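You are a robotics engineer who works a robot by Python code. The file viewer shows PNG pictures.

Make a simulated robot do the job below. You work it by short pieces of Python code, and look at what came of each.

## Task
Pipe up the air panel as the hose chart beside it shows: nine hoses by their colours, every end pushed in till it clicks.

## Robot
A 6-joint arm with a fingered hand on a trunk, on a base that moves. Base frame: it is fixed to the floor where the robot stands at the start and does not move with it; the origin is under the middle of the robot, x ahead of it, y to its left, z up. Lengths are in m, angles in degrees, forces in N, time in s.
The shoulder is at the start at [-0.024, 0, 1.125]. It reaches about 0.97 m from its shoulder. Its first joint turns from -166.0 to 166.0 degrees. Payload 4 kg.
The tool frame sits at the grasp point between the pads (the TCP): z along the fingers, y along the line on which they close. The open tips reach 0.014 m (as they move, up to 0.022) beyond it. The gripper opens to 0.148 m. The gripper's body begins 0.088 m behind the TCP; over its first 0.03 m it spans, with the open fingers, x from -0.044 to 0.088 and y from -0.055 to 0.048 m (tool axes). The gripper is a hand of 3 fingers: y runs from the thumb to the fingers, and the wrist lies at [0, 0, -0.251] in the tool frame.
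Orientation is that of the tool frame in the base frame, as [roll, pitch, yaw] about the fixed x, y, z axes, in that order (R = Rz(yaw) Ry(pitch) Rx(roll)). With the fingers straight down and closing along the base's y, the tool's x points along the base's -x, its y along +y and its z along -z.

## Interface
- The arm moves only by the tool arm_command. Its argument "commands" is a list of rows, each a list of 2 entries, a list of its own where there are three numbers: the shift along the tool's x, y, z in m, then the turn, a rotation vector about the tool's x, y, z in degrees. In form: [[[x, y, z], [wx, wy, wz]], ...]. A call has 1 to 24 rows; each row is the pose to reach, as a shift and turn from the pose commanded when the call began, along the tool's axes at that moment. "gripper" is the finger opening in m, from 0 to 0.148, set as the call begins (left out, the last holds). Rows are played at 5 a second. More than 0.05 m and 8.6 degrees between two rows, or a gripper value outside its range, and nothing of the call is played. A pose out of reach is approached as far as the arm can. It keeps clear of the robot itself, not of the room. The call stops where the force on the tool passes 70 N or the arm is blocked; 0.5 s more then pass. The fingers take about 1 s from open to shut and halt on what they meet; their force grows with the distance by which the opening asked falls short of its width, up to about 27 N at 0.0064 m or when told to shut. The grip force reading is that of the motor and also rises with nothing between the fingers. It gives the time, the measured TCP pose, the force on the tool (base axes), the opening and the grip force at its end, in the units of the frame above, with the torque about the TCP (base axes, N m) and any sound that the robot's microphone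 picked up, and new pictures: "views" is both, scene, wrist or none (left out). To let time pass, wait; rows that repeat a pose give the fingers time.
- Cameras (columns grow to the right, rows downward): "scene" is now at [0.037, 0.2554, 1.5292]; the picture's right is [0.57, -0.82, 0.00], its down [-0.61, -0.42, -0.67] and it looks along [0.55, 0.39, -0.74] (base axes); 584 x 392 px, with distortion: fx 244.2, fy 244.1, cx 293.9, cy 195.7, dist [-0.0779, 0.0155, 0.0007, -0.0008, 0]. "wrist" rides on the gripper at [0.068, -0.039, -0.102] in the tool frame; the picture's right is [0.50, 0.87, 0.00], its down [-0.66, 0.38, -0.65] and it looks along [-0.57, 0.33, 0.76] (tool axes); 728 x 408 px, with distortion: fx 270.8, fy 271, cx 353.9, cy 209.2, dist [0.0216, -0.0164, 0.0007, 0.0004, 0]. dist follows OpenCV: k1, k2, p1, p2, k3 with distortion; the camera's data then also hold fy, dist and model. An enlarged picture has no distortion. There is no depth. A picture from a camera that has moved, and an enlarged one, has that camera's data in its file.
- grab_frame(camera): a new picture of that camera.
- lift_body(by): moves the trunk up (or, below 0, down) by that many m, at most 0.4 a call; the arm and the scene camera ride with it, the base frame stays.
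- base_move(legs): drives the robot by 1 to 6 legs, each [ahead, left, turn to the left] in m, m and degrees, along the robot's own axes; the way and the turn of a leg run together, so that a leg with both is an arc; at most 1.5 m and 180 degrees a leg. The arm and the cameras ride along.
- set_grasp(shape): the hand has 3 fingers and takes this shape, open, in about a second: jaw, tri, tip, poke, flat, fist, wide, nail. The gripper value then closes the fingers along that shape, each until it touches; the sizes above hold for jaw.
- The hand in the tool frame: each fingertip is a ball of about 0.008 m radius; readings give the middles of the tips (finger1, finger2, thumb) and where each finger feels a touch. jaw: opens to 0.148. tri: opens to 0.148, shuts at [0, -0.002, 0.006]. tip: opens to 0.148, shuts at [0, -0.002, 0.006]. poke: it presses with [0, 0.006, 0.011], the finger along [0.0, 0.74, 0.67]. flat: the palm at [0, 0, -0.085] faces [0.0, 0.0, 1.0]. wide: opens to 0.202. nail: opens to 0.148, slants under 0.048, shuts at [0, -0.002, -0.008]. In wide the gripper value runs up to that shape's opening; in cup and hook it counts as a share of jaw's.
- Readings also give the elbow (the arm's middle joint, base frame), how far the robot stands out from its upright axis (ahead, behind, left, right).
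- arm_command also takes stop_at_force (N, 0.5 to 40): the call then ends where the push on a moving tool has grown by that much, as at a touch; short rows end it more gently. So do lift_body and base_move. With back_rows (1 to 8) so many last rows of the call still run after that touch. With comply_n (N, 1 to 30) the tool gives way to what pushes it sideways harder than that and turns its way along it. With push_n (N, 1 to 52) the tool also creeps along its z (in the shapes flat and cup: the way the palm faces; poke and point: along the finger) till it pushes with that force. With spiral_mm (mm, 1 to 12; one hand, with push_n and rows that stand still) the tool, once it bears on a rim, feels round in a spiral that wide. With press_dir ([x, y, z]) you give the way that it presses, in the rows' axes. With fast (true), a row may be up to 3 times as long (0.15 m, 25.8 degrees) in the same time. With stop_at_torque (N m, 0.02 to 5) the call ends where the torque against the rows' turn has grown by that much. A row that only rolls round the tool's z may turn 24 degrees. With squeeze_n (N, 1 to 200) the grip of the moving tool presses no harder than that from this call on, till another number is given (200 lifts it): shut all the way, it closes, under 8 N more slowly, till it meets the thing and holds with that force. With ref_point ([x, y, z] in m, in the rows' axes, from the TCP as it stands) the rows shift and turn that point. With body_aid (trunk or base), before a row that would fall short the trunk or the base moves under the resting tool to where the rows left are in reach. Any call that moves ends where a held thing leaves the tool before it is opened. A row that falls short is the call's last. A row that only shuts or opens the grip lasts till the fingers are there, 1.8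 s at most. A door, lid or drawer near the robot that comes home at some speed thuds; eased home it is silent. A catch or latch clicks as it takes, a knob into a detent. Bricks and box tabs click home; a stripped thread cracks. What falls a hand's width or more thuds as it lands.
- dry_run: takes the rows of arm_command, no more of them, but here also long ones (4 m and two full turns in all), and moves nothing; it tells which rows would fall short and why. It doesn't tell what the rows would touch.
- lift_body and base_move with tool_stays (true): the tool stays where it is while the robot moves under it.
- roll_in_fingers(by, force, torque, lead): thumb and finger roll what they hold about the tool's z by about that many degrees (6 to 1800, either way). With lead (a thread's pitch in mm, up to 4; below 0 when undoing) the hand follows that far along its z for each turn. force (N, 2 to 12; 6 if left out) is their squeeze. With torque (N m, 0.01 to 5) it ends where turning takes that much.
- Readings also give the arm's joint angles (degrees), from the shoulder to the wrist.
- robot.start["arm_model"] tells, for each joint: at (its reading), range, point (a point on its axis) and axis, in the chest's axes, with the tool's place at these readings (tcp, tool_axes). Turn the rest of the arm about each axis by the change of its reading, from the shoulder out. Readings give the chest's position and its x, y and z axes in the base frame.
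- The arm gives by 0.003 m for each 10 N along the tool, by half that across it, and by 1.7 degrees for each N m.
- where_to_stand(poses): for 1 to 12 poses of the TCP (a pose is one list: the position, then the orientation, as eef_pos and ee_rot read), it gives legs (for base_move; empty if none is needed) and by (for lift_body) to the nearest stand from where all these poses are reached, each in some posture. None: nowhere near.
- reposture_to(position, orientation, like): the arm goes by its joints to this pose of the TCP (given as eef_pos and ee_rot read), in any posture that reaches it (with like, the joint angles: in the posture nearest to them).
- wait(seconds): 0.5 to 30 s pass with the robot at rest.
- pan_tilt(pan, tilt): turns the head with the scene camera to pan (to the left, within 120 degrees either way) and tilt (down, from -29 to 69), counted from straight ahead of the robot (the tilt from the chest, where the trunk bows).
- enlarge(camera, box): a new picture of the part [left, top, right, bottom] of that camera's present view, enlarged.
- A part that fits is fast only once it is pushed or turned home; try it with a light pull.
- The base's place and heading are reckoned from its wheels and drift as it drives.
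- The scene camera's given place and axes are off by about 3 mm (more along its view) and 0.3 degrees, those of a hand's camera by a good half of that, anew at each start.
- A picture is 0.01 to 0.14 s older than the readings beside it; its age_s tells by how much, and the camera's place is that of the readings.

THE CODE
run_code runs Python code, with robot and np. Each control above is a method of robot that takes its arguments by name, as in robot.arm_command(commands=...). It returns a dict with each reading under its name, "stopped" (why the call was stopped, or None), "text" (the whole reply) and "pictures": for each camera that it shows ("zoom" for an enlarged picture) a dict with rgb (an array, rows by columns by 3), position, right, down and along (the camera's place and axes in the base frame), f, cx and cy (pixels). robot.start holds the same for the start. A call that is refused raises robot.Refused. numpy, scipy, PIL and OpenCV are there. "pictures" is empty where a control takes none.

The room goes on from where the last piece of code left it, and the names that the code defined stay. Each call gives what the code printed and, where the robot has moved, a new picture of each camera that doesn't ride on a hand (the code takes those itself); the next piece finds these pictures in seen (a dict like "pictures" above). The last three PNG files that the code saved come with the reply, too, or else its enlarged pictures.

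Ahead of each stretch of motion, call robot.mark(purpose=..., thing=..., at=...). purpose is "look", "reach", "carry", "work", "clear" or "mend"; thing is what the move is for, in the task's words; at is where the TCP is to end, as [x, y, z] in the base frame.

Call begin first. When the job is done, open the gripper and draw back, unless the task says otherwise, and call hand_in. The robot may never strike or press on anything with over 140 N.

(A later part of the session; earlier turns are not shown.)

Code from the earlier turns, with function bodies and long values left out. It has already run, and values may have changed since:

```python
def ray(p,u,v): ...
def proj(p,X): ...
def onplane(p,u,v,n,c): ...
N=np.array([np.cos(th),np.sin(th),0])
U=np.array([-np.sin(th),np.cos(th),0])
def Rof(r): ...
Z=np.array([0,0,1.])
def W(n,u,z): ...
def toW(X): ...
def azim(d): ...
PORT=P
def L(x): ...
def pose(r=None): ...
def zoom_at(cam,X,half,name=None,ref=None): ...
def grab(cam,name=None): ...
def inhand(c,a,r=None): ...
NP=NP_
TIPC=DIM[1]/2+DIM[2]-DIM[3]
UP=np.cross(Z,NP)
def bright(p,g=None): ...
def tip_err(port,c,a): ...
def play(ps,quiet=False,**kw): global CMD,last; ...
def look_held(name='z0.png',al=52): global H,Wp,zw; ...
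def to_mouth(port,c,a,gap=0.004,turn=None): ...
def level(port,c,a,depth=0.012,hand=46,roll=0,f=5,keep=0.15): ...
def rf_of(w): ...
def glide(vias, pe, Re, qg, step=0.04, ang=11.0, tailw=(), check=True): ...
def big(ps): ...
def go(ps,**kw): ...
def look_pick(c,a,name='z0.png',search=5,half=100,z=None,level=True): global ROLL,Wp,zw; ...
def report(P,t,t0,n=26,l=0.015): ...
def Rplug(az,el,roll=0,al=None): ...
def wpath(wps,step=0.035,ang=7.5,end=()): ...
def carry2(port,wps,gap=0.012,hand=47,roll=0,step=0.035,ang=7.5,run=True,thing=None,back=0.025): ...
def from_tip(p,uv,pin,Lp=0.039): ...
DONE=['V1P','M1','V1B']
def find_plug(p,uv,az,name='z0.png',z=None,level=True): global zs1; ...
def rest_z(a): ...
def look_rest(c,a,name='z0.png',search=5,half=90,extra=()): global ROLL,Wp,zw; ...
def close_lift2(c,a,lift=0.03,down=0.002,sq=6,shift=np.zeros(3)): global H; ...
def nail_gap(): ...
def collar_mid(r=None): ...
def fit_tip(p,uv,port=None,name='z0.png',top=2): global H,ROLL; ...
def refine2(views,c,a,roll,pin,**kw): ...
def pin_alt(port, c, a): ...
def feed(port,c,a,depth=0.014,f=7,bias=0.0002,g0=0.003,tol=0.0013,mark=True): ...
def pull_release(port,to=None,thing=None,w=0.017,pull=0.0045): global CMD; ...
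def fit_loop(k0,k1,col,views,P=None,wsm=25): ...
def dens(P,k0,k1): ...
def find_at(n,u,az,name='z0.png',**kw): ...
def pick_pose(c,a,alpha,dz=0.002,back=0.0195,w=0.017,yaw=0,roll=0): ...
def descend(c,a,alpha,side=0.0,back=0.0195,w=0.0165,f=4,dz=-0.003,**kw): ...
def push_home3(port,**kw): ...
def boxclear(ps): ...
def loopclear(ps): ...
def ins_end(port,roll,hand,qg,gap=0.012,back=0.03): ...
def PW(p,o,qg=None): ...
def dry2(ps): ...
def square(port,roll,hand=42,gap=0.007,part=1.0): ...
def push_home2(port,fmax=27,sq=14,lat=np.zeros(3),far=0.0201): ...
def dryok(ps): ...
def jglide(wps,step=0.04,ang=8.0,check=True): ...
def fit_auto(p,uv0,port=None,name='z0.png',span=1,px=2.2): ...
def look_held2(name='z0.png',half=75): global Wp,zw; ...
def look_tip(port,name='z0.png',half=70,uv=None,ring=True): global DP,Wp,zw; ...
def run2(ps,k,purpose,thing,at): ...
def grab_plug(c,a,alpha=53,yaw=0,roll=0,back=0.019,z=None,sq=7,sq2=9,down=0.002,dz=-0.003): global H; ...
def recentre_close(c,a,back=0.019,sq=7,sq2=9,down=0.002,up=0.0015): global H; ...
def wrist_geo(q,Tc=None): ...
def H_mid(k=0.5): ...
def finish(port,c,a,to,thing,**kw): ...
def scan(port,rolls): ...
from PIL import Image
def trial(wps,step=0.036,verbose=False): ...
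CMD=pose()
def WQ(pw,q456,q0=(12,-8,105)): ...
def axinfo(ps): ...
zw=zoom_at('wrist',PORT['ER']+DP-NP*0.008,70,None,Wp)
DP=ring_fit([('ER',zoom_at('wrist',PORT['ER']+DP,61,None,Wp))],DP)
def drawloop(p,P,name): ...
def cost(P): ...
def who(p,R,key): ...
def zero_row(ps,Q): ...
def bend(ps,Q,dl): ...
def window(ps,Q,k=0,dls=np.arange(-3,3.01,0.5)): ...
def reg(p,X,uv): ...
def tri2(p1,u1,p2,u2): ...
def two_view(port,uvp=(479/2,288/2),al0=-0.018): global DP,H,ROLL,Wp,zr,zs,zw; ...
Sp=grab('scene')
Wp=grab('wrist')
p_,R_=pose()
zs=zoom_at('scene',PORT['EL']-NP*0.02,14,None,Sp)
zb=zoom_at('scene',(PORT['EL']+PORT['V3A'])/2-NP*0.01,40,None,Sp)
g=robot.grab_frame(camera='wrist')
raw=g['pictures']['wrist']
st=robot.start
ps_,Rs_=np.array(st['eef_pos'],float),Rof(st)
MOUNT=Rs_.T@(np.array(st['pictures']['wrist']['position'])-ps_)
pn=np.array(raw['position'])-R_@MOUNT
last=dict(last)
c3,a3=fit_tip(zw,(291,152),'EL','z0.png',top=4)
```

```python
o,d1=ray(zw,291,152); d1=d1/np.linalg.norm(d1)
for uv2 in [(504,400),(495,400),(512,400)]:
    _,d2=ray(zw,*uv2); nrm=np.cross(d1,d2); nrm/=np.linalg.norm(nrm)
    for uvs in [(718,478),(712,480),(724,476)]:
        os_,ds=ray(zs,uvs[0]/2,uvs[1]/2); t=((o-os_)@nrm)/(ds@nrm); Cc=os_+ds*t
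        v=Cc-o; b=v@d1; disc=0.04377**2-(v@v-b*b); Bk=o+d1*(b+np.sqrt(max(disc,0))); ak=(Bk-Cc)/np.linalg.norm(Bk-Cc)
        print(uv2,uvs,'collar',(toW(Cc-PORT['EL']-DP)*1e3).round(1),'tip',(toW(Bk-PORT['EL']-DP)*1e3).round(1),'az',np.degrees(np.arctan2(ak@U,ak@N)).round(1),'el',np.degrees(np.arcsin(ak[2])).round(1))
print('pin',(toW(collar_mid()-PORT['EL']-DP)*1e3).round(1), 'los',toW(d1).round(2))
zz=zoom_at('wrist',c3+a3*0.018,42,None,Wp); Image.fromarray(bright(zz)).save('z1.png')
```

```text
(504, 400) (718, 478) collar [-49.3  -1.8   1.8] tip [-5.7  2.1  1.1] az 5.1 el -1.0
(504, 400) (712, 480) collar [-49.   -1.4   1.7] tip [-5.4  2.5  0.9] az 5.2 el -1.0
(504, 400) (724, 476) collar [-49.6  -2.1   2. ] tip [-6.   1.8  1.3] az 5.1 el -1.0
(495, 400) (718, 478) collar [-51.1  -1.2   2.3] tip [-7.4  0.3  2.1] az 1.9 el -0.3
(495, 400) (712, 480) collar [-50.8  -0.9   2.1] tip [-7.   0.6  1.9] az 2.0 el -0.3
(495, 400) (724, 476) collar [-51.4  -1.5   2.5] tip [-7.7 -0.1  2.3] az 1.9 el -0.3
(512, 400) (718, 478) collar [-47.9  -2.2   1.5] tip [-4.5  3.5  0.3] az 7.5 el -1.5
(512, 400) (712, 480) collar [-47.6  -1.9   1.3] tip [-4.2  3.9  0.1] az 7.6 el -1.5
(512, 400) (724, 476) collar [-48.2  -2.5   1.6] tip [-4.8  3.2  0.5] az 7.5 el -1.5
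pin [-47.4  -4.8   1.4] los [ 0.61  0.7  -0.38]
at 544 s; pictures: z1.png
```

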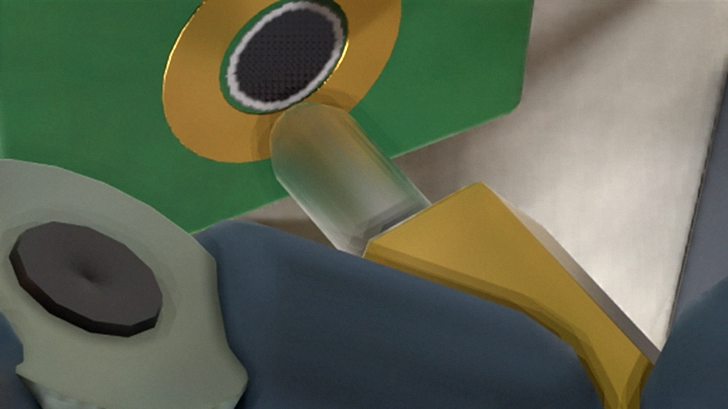

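```python
a3=azim(4.5); B=PORT['EL']+DP+W(-0.007,0.0007,0.0018)-W(0,0,0); c3=B-a3*TIPC; H=inhand(c3,a3); tip_err('EL',c3,a3)
p_,R_=CMD; to=W(0.72,0.315,1.255); print(loopclear([(to,R_)]))
ok=finish('EL',c3,a3,to=to,thing='yellow hose end in the left port of EJECT',g0=0.002,mark=False); print(ok,DONE)
```

```text
tip gap 0.004 left 0.0006 up 0.0018
{'V1P-M1': 0.313, 'V1B-FR': 0.113, 'V1A-FL': 0.167, 'V2P-M2': 0.231, 'V2A-CL': 0.215, 'V2B-CR': 0.192, 'V3P-M3': 0.18, 'ER-V3A': 0.064}
tip gap 0.0035 left 0.0017 up 0.0004
t 547.2 tcp [0.7746 0.3443 1.1863] F [-2.7  0.7 -0.7] w 0.0101 grip 9.2 q [   6.   -4.   76. -152.  -46.   -1.] | stopped in row 8: the force on the tool changed by as much a
    off cmd mm [-0.3  1.4  0.5] deg [ 0.3  0.1 -0.1]
tip gap -0.0111 left 0.0038 up 0.0005
[[0.0101, 0.0049, -0.0087], [-0.0112, 0.0047, -0.0086], [-0.0001, -0.01, -0.0105]] [[0.0038, 0.006, -0.0039], [-0.0046, 0.0058, -0.0044], [-0.0014, -0.0037, -0.004]]
collar off axis mm [-0.  -2.  -0.1]
t 549.5 tcp [0.7827 0.3447 1.1873] F [-13.    2.4  -4.1] w 0.0103 grip 14.1 q [   5.   -3.   74. -152.  -46.   -0.] | stopped in row 8: the force on the tool changed by as much a
   !! heard: snap
    off cmd mm [0.  0.7 1.4] deg [ 0.3  0.2 -0.1]
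touch vs port [[-0.0228, -0.006, -0.0025], [-0.0239, 0.0027, 0.0026]] [[0.0108, 0.0057, -0.0101], [-0.01, 0.0067, -0.0109], [-0.0005, -0.0064, -0.0137]]
t 550.7 tcp [0.7798 0.3453 1.1848] F [ 2.1  3.  -1.7] w 0.0087 grip 14.5 q [   6.   -4.   75. -152.  -46.   -1.] 
    off cmd mm [ 7.5  1.2 -1.1] deg [ 0.2  0.1 -0.2]
pull N 2.1 touch [[-0.0256, -0.0059, -0.0037], [-0.0245, 0.003, -0.0002], [-0.0249, -0.0046, 0.0034]]
t 552.2 tcp [0.7235 0.3152 1.2565] F [-0.  -0.5  0. ] w 0.0207 grip 0.0 q [  13.   -8.   70. -148.  -58.   -2.] 
    off cmd mm [3.5 0.2 1.5] deg [ 0.2  0.1 -0.2]
True ['V1P', 'M1', 'V1B', 'FR', 'V1A', 'FL', 'M2', 'V2P', 'V2A', 'CL', 'V2B', 'CR', 'M3', 'V3P', 'V3A', 'ER', 'V3B', 'EL']
at 552 s; pictures: scene, z0.png, z1.png
```

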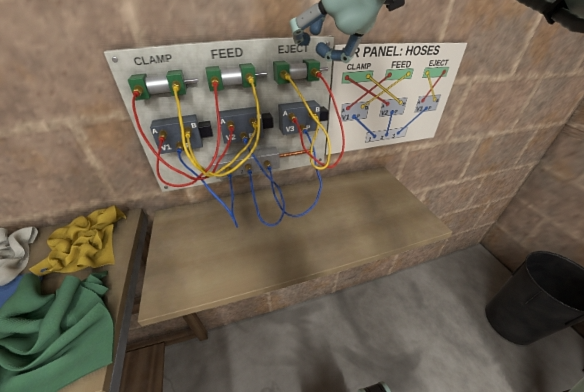

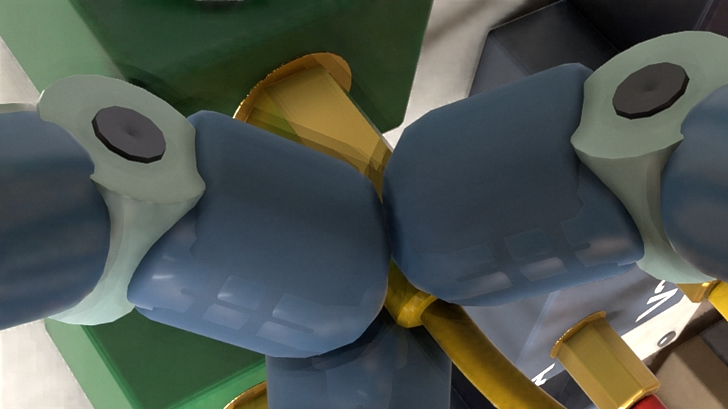

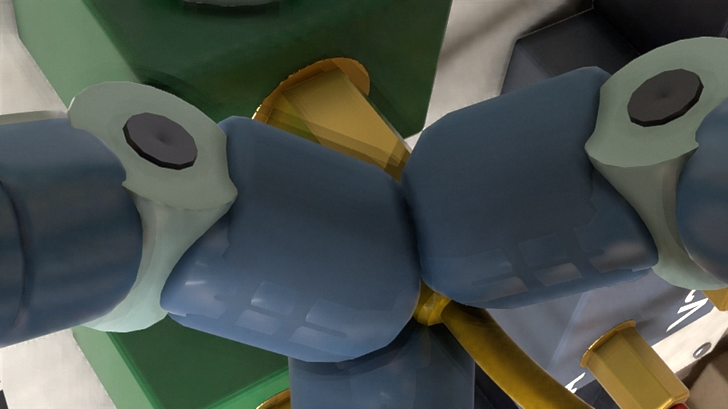

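```python
for nm,box in [('z0.png',[105,35,345,240]),('z1.png',[120,60,280,195]),('z2.png',[235,50,365,185])]:
    z=robot.enlarge(camera='scene',box=box)['pictures']['zoom']; im=Image.fromarray(z['rgb']); im.resize((im.width*2,im.height*2),Image.LANCZOS).save(nm)
```

```text
at 552 s; pictures: z0.png, z1.png, z2.png
```

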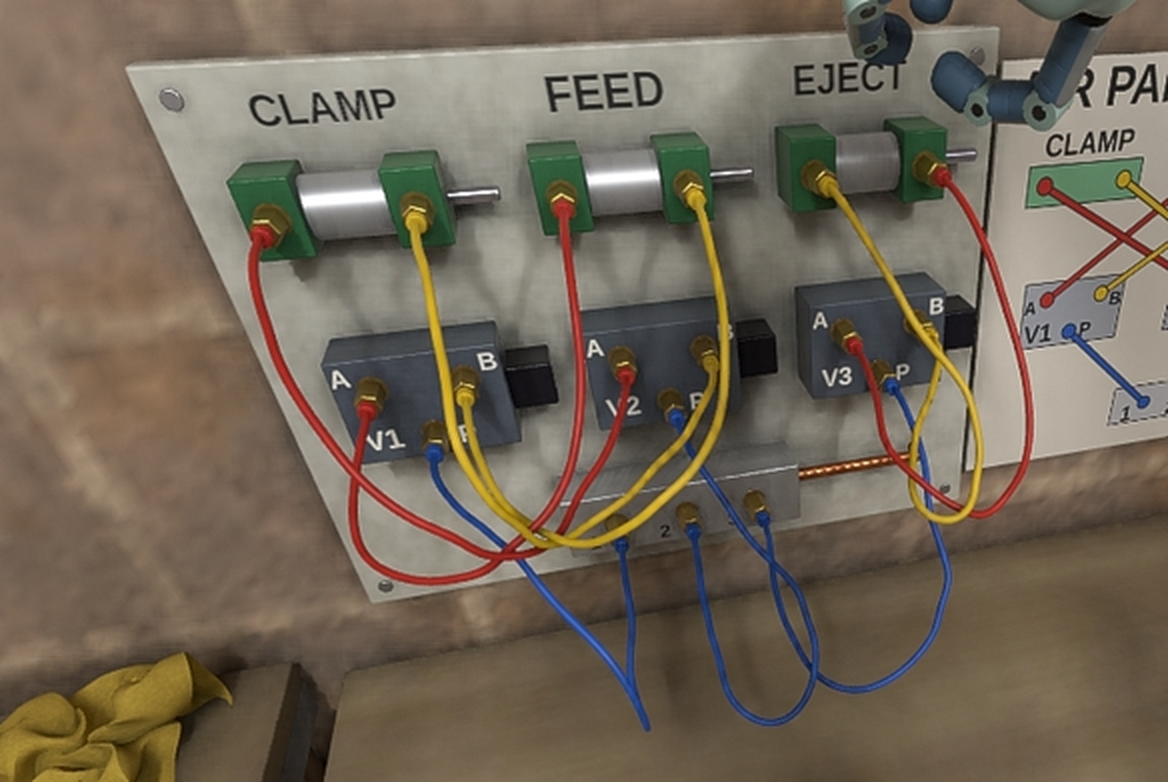

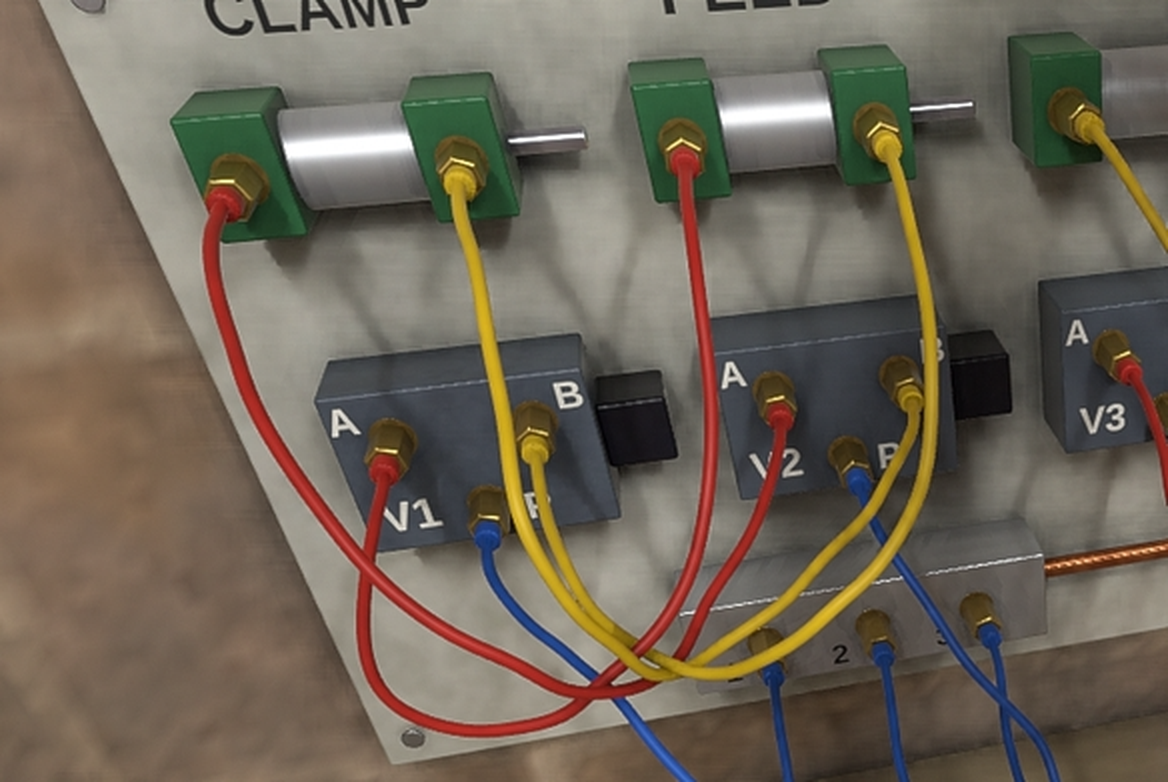

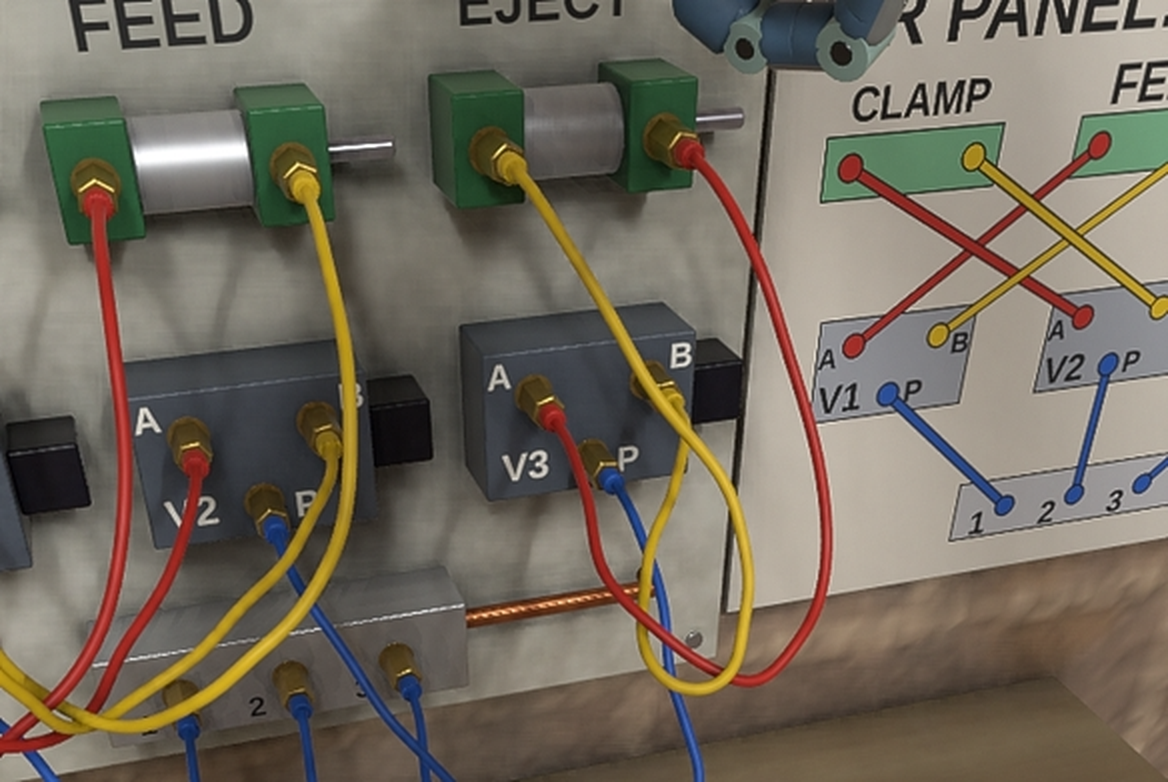

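```python
Sp=grab('scene'); tiles=[]
from PIL import ImageDraw
for k_ in ['CL','CR','FL','FR','EL','ER','V1A','V1B','V2A','V2B','V3A','V3B','V1P','V2P','V3P','M1','M2','M3']:
    z=zoom_at('scene',PORT[k_]-NP*0.012,14,None,Sp); im=Image.fromarray(bright(z)); w_,h_=im.size; im=im.crop((w_//2-170,h_//2-170,w_//2+170,h_//2+170)).resize((230,230),Image.LANCZOS); ImageDraw.Draw(im).text((4,4),k_,fill=(255,255,255)); tiles.append(im)
sheet=Image.new('RGB',(230*6,230*3))
for i,t in enumerate(tiles): sheet.paste(t,(230*(i%6),230*(i//6)))
sheet.save('z0.png'); Wp=grab('wrist','w.png')
```

```text
at 552 s; pictures: z0.png, w.png
```

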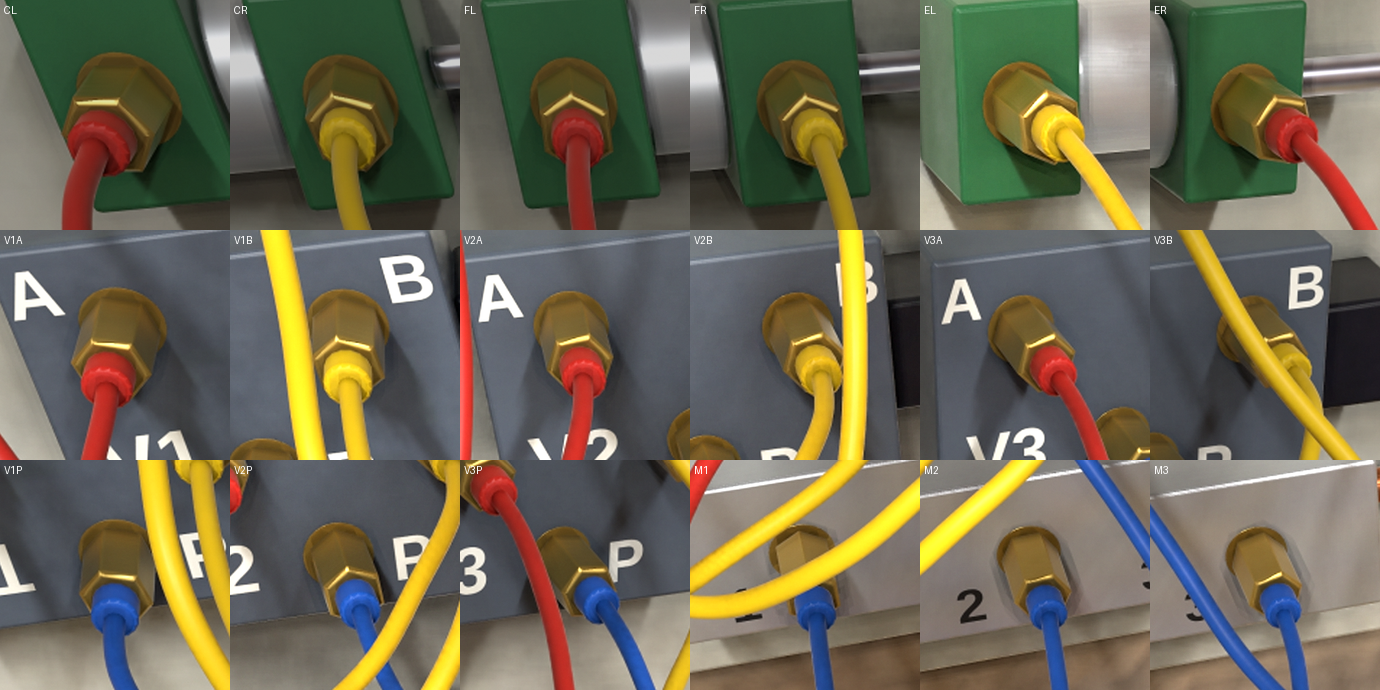

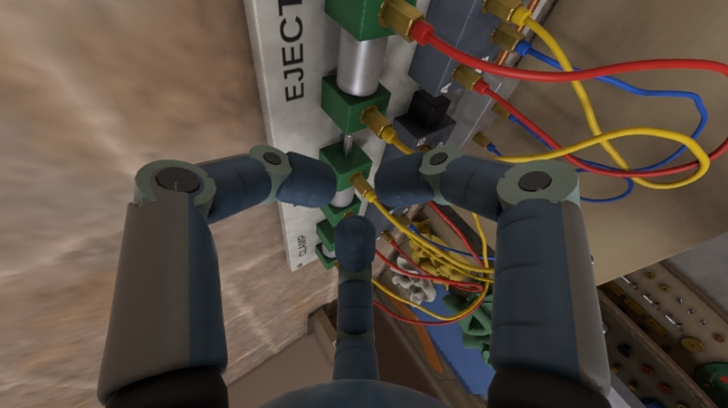

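```python
p_,R_=CMD; done_=False
for tgt in [(0.64,0.315,1.315),(0.655,0.32,1.31),(0.67,0.32,1.31)]:
    pe=W(*tgt); ps=[(p_+(pe-p_)*s,R_) for s in (0.15,0.45,0.75,0.93,1.0)]
    if dryok(ps):
        robot.mark(purpose='clear',thing='air panel, all nine hoses fitted',at=L(pe)); play(ps+[ps[-1]],gripper=0.07); done_=True; break
print(done_,last['text'])
z=robot.enlarge(camera='scene',box=[105,25,475,250])['pictures']['zoom']; im=Image.fromarray(z['rgb']); im.resize((im.width*2,im.height*2),Image.LANCZOS).save('z0.png')
```

```text
every row is in reach
t 553.6 tcp [0.6424 0.315  1.3149] F [-1.2 -0.   0.4] w 0.0699 grip 0.0 q [  20.  -16.   68. -144.  -69.   -1.] 
    off cmd mm [ 2.4 -0.  -0.1] deg [ 0.2  0.1 -0.2]
True clock: 553.6
eef_pos: [0.5606, 0.4446, 1.3149]
ee_rot: [-129.9, 26.3, -80.2]
ft_force: [-1.2, -0.3, 0.4]
moment: [-0.01, -0.02, 0.01]
gripper_width: 0.0699
grasp_force: 0.0
shape: nail
fingertips: [[0.0363, 0.0207, 0.0052], [-0.0373, 0.0208, 0.0055], [0.0002, -0.043, 0.0057]]
joint angles: [20.0, -16.5, 0.0, 68.2, -144.5, -69.2, -1.2]
elbow: [0.0903, 0.3668, 1.2747]
joints allow a turn about the tool's z of: [170.0, -170.0]
trunk travel left (down, up): [-0.057, 0.26]
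robot x, y, heading: [0.0929, 0.3428, 12.0]
stands out: [0.52, 0.315, 0.356, 0.26]
chest position: [0.0442, 0.3316, 0.9091]
chest axes: [[0.9506, 0.2043, -0.2337], [-0.2101, 0.9777, 0.0], [0.2285, 0.0491, 0.9723]]
head pan, tilt: [-17.9, 40.0]
at 554 s; pictures: scene, z0.png
```

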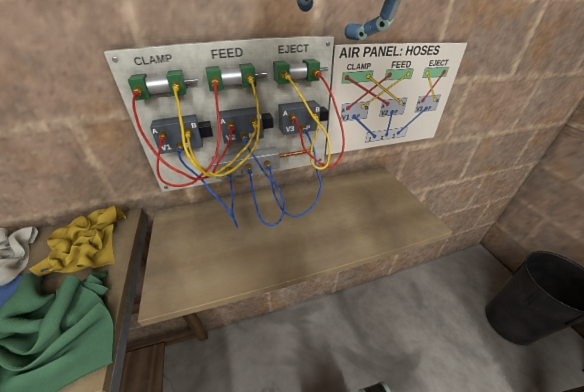

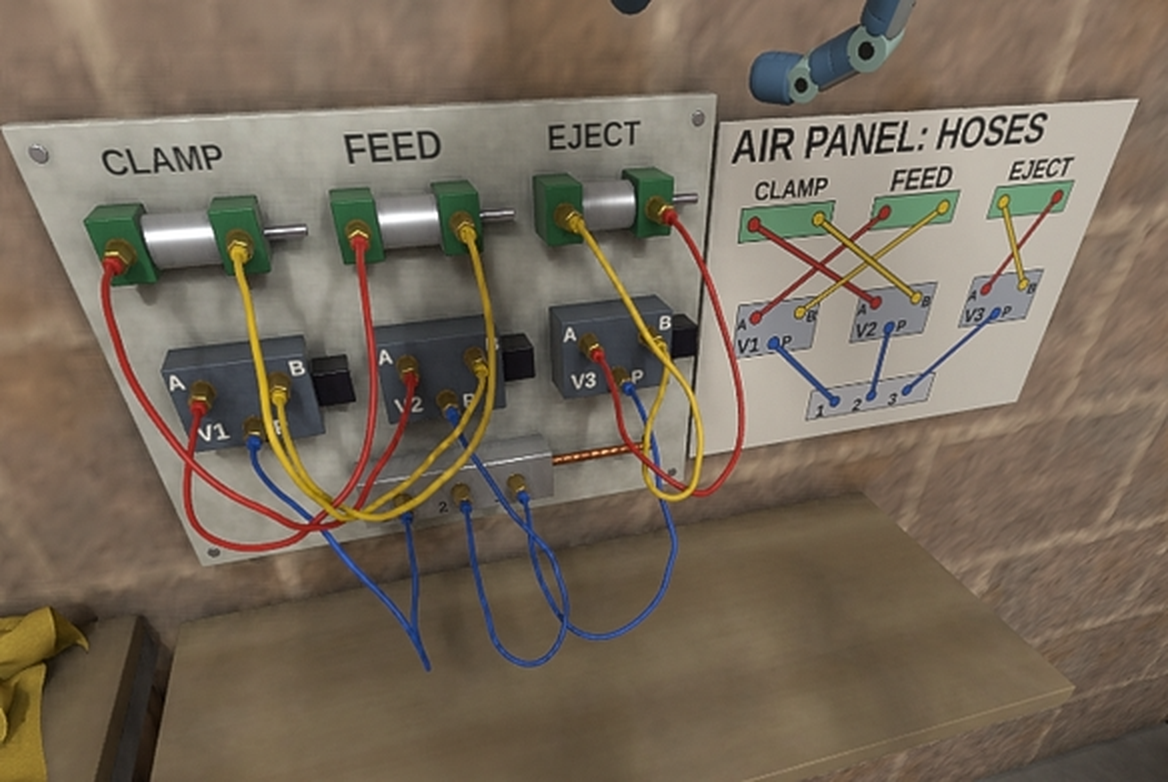

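Request:
hand_in()

```text
Handed in.
```

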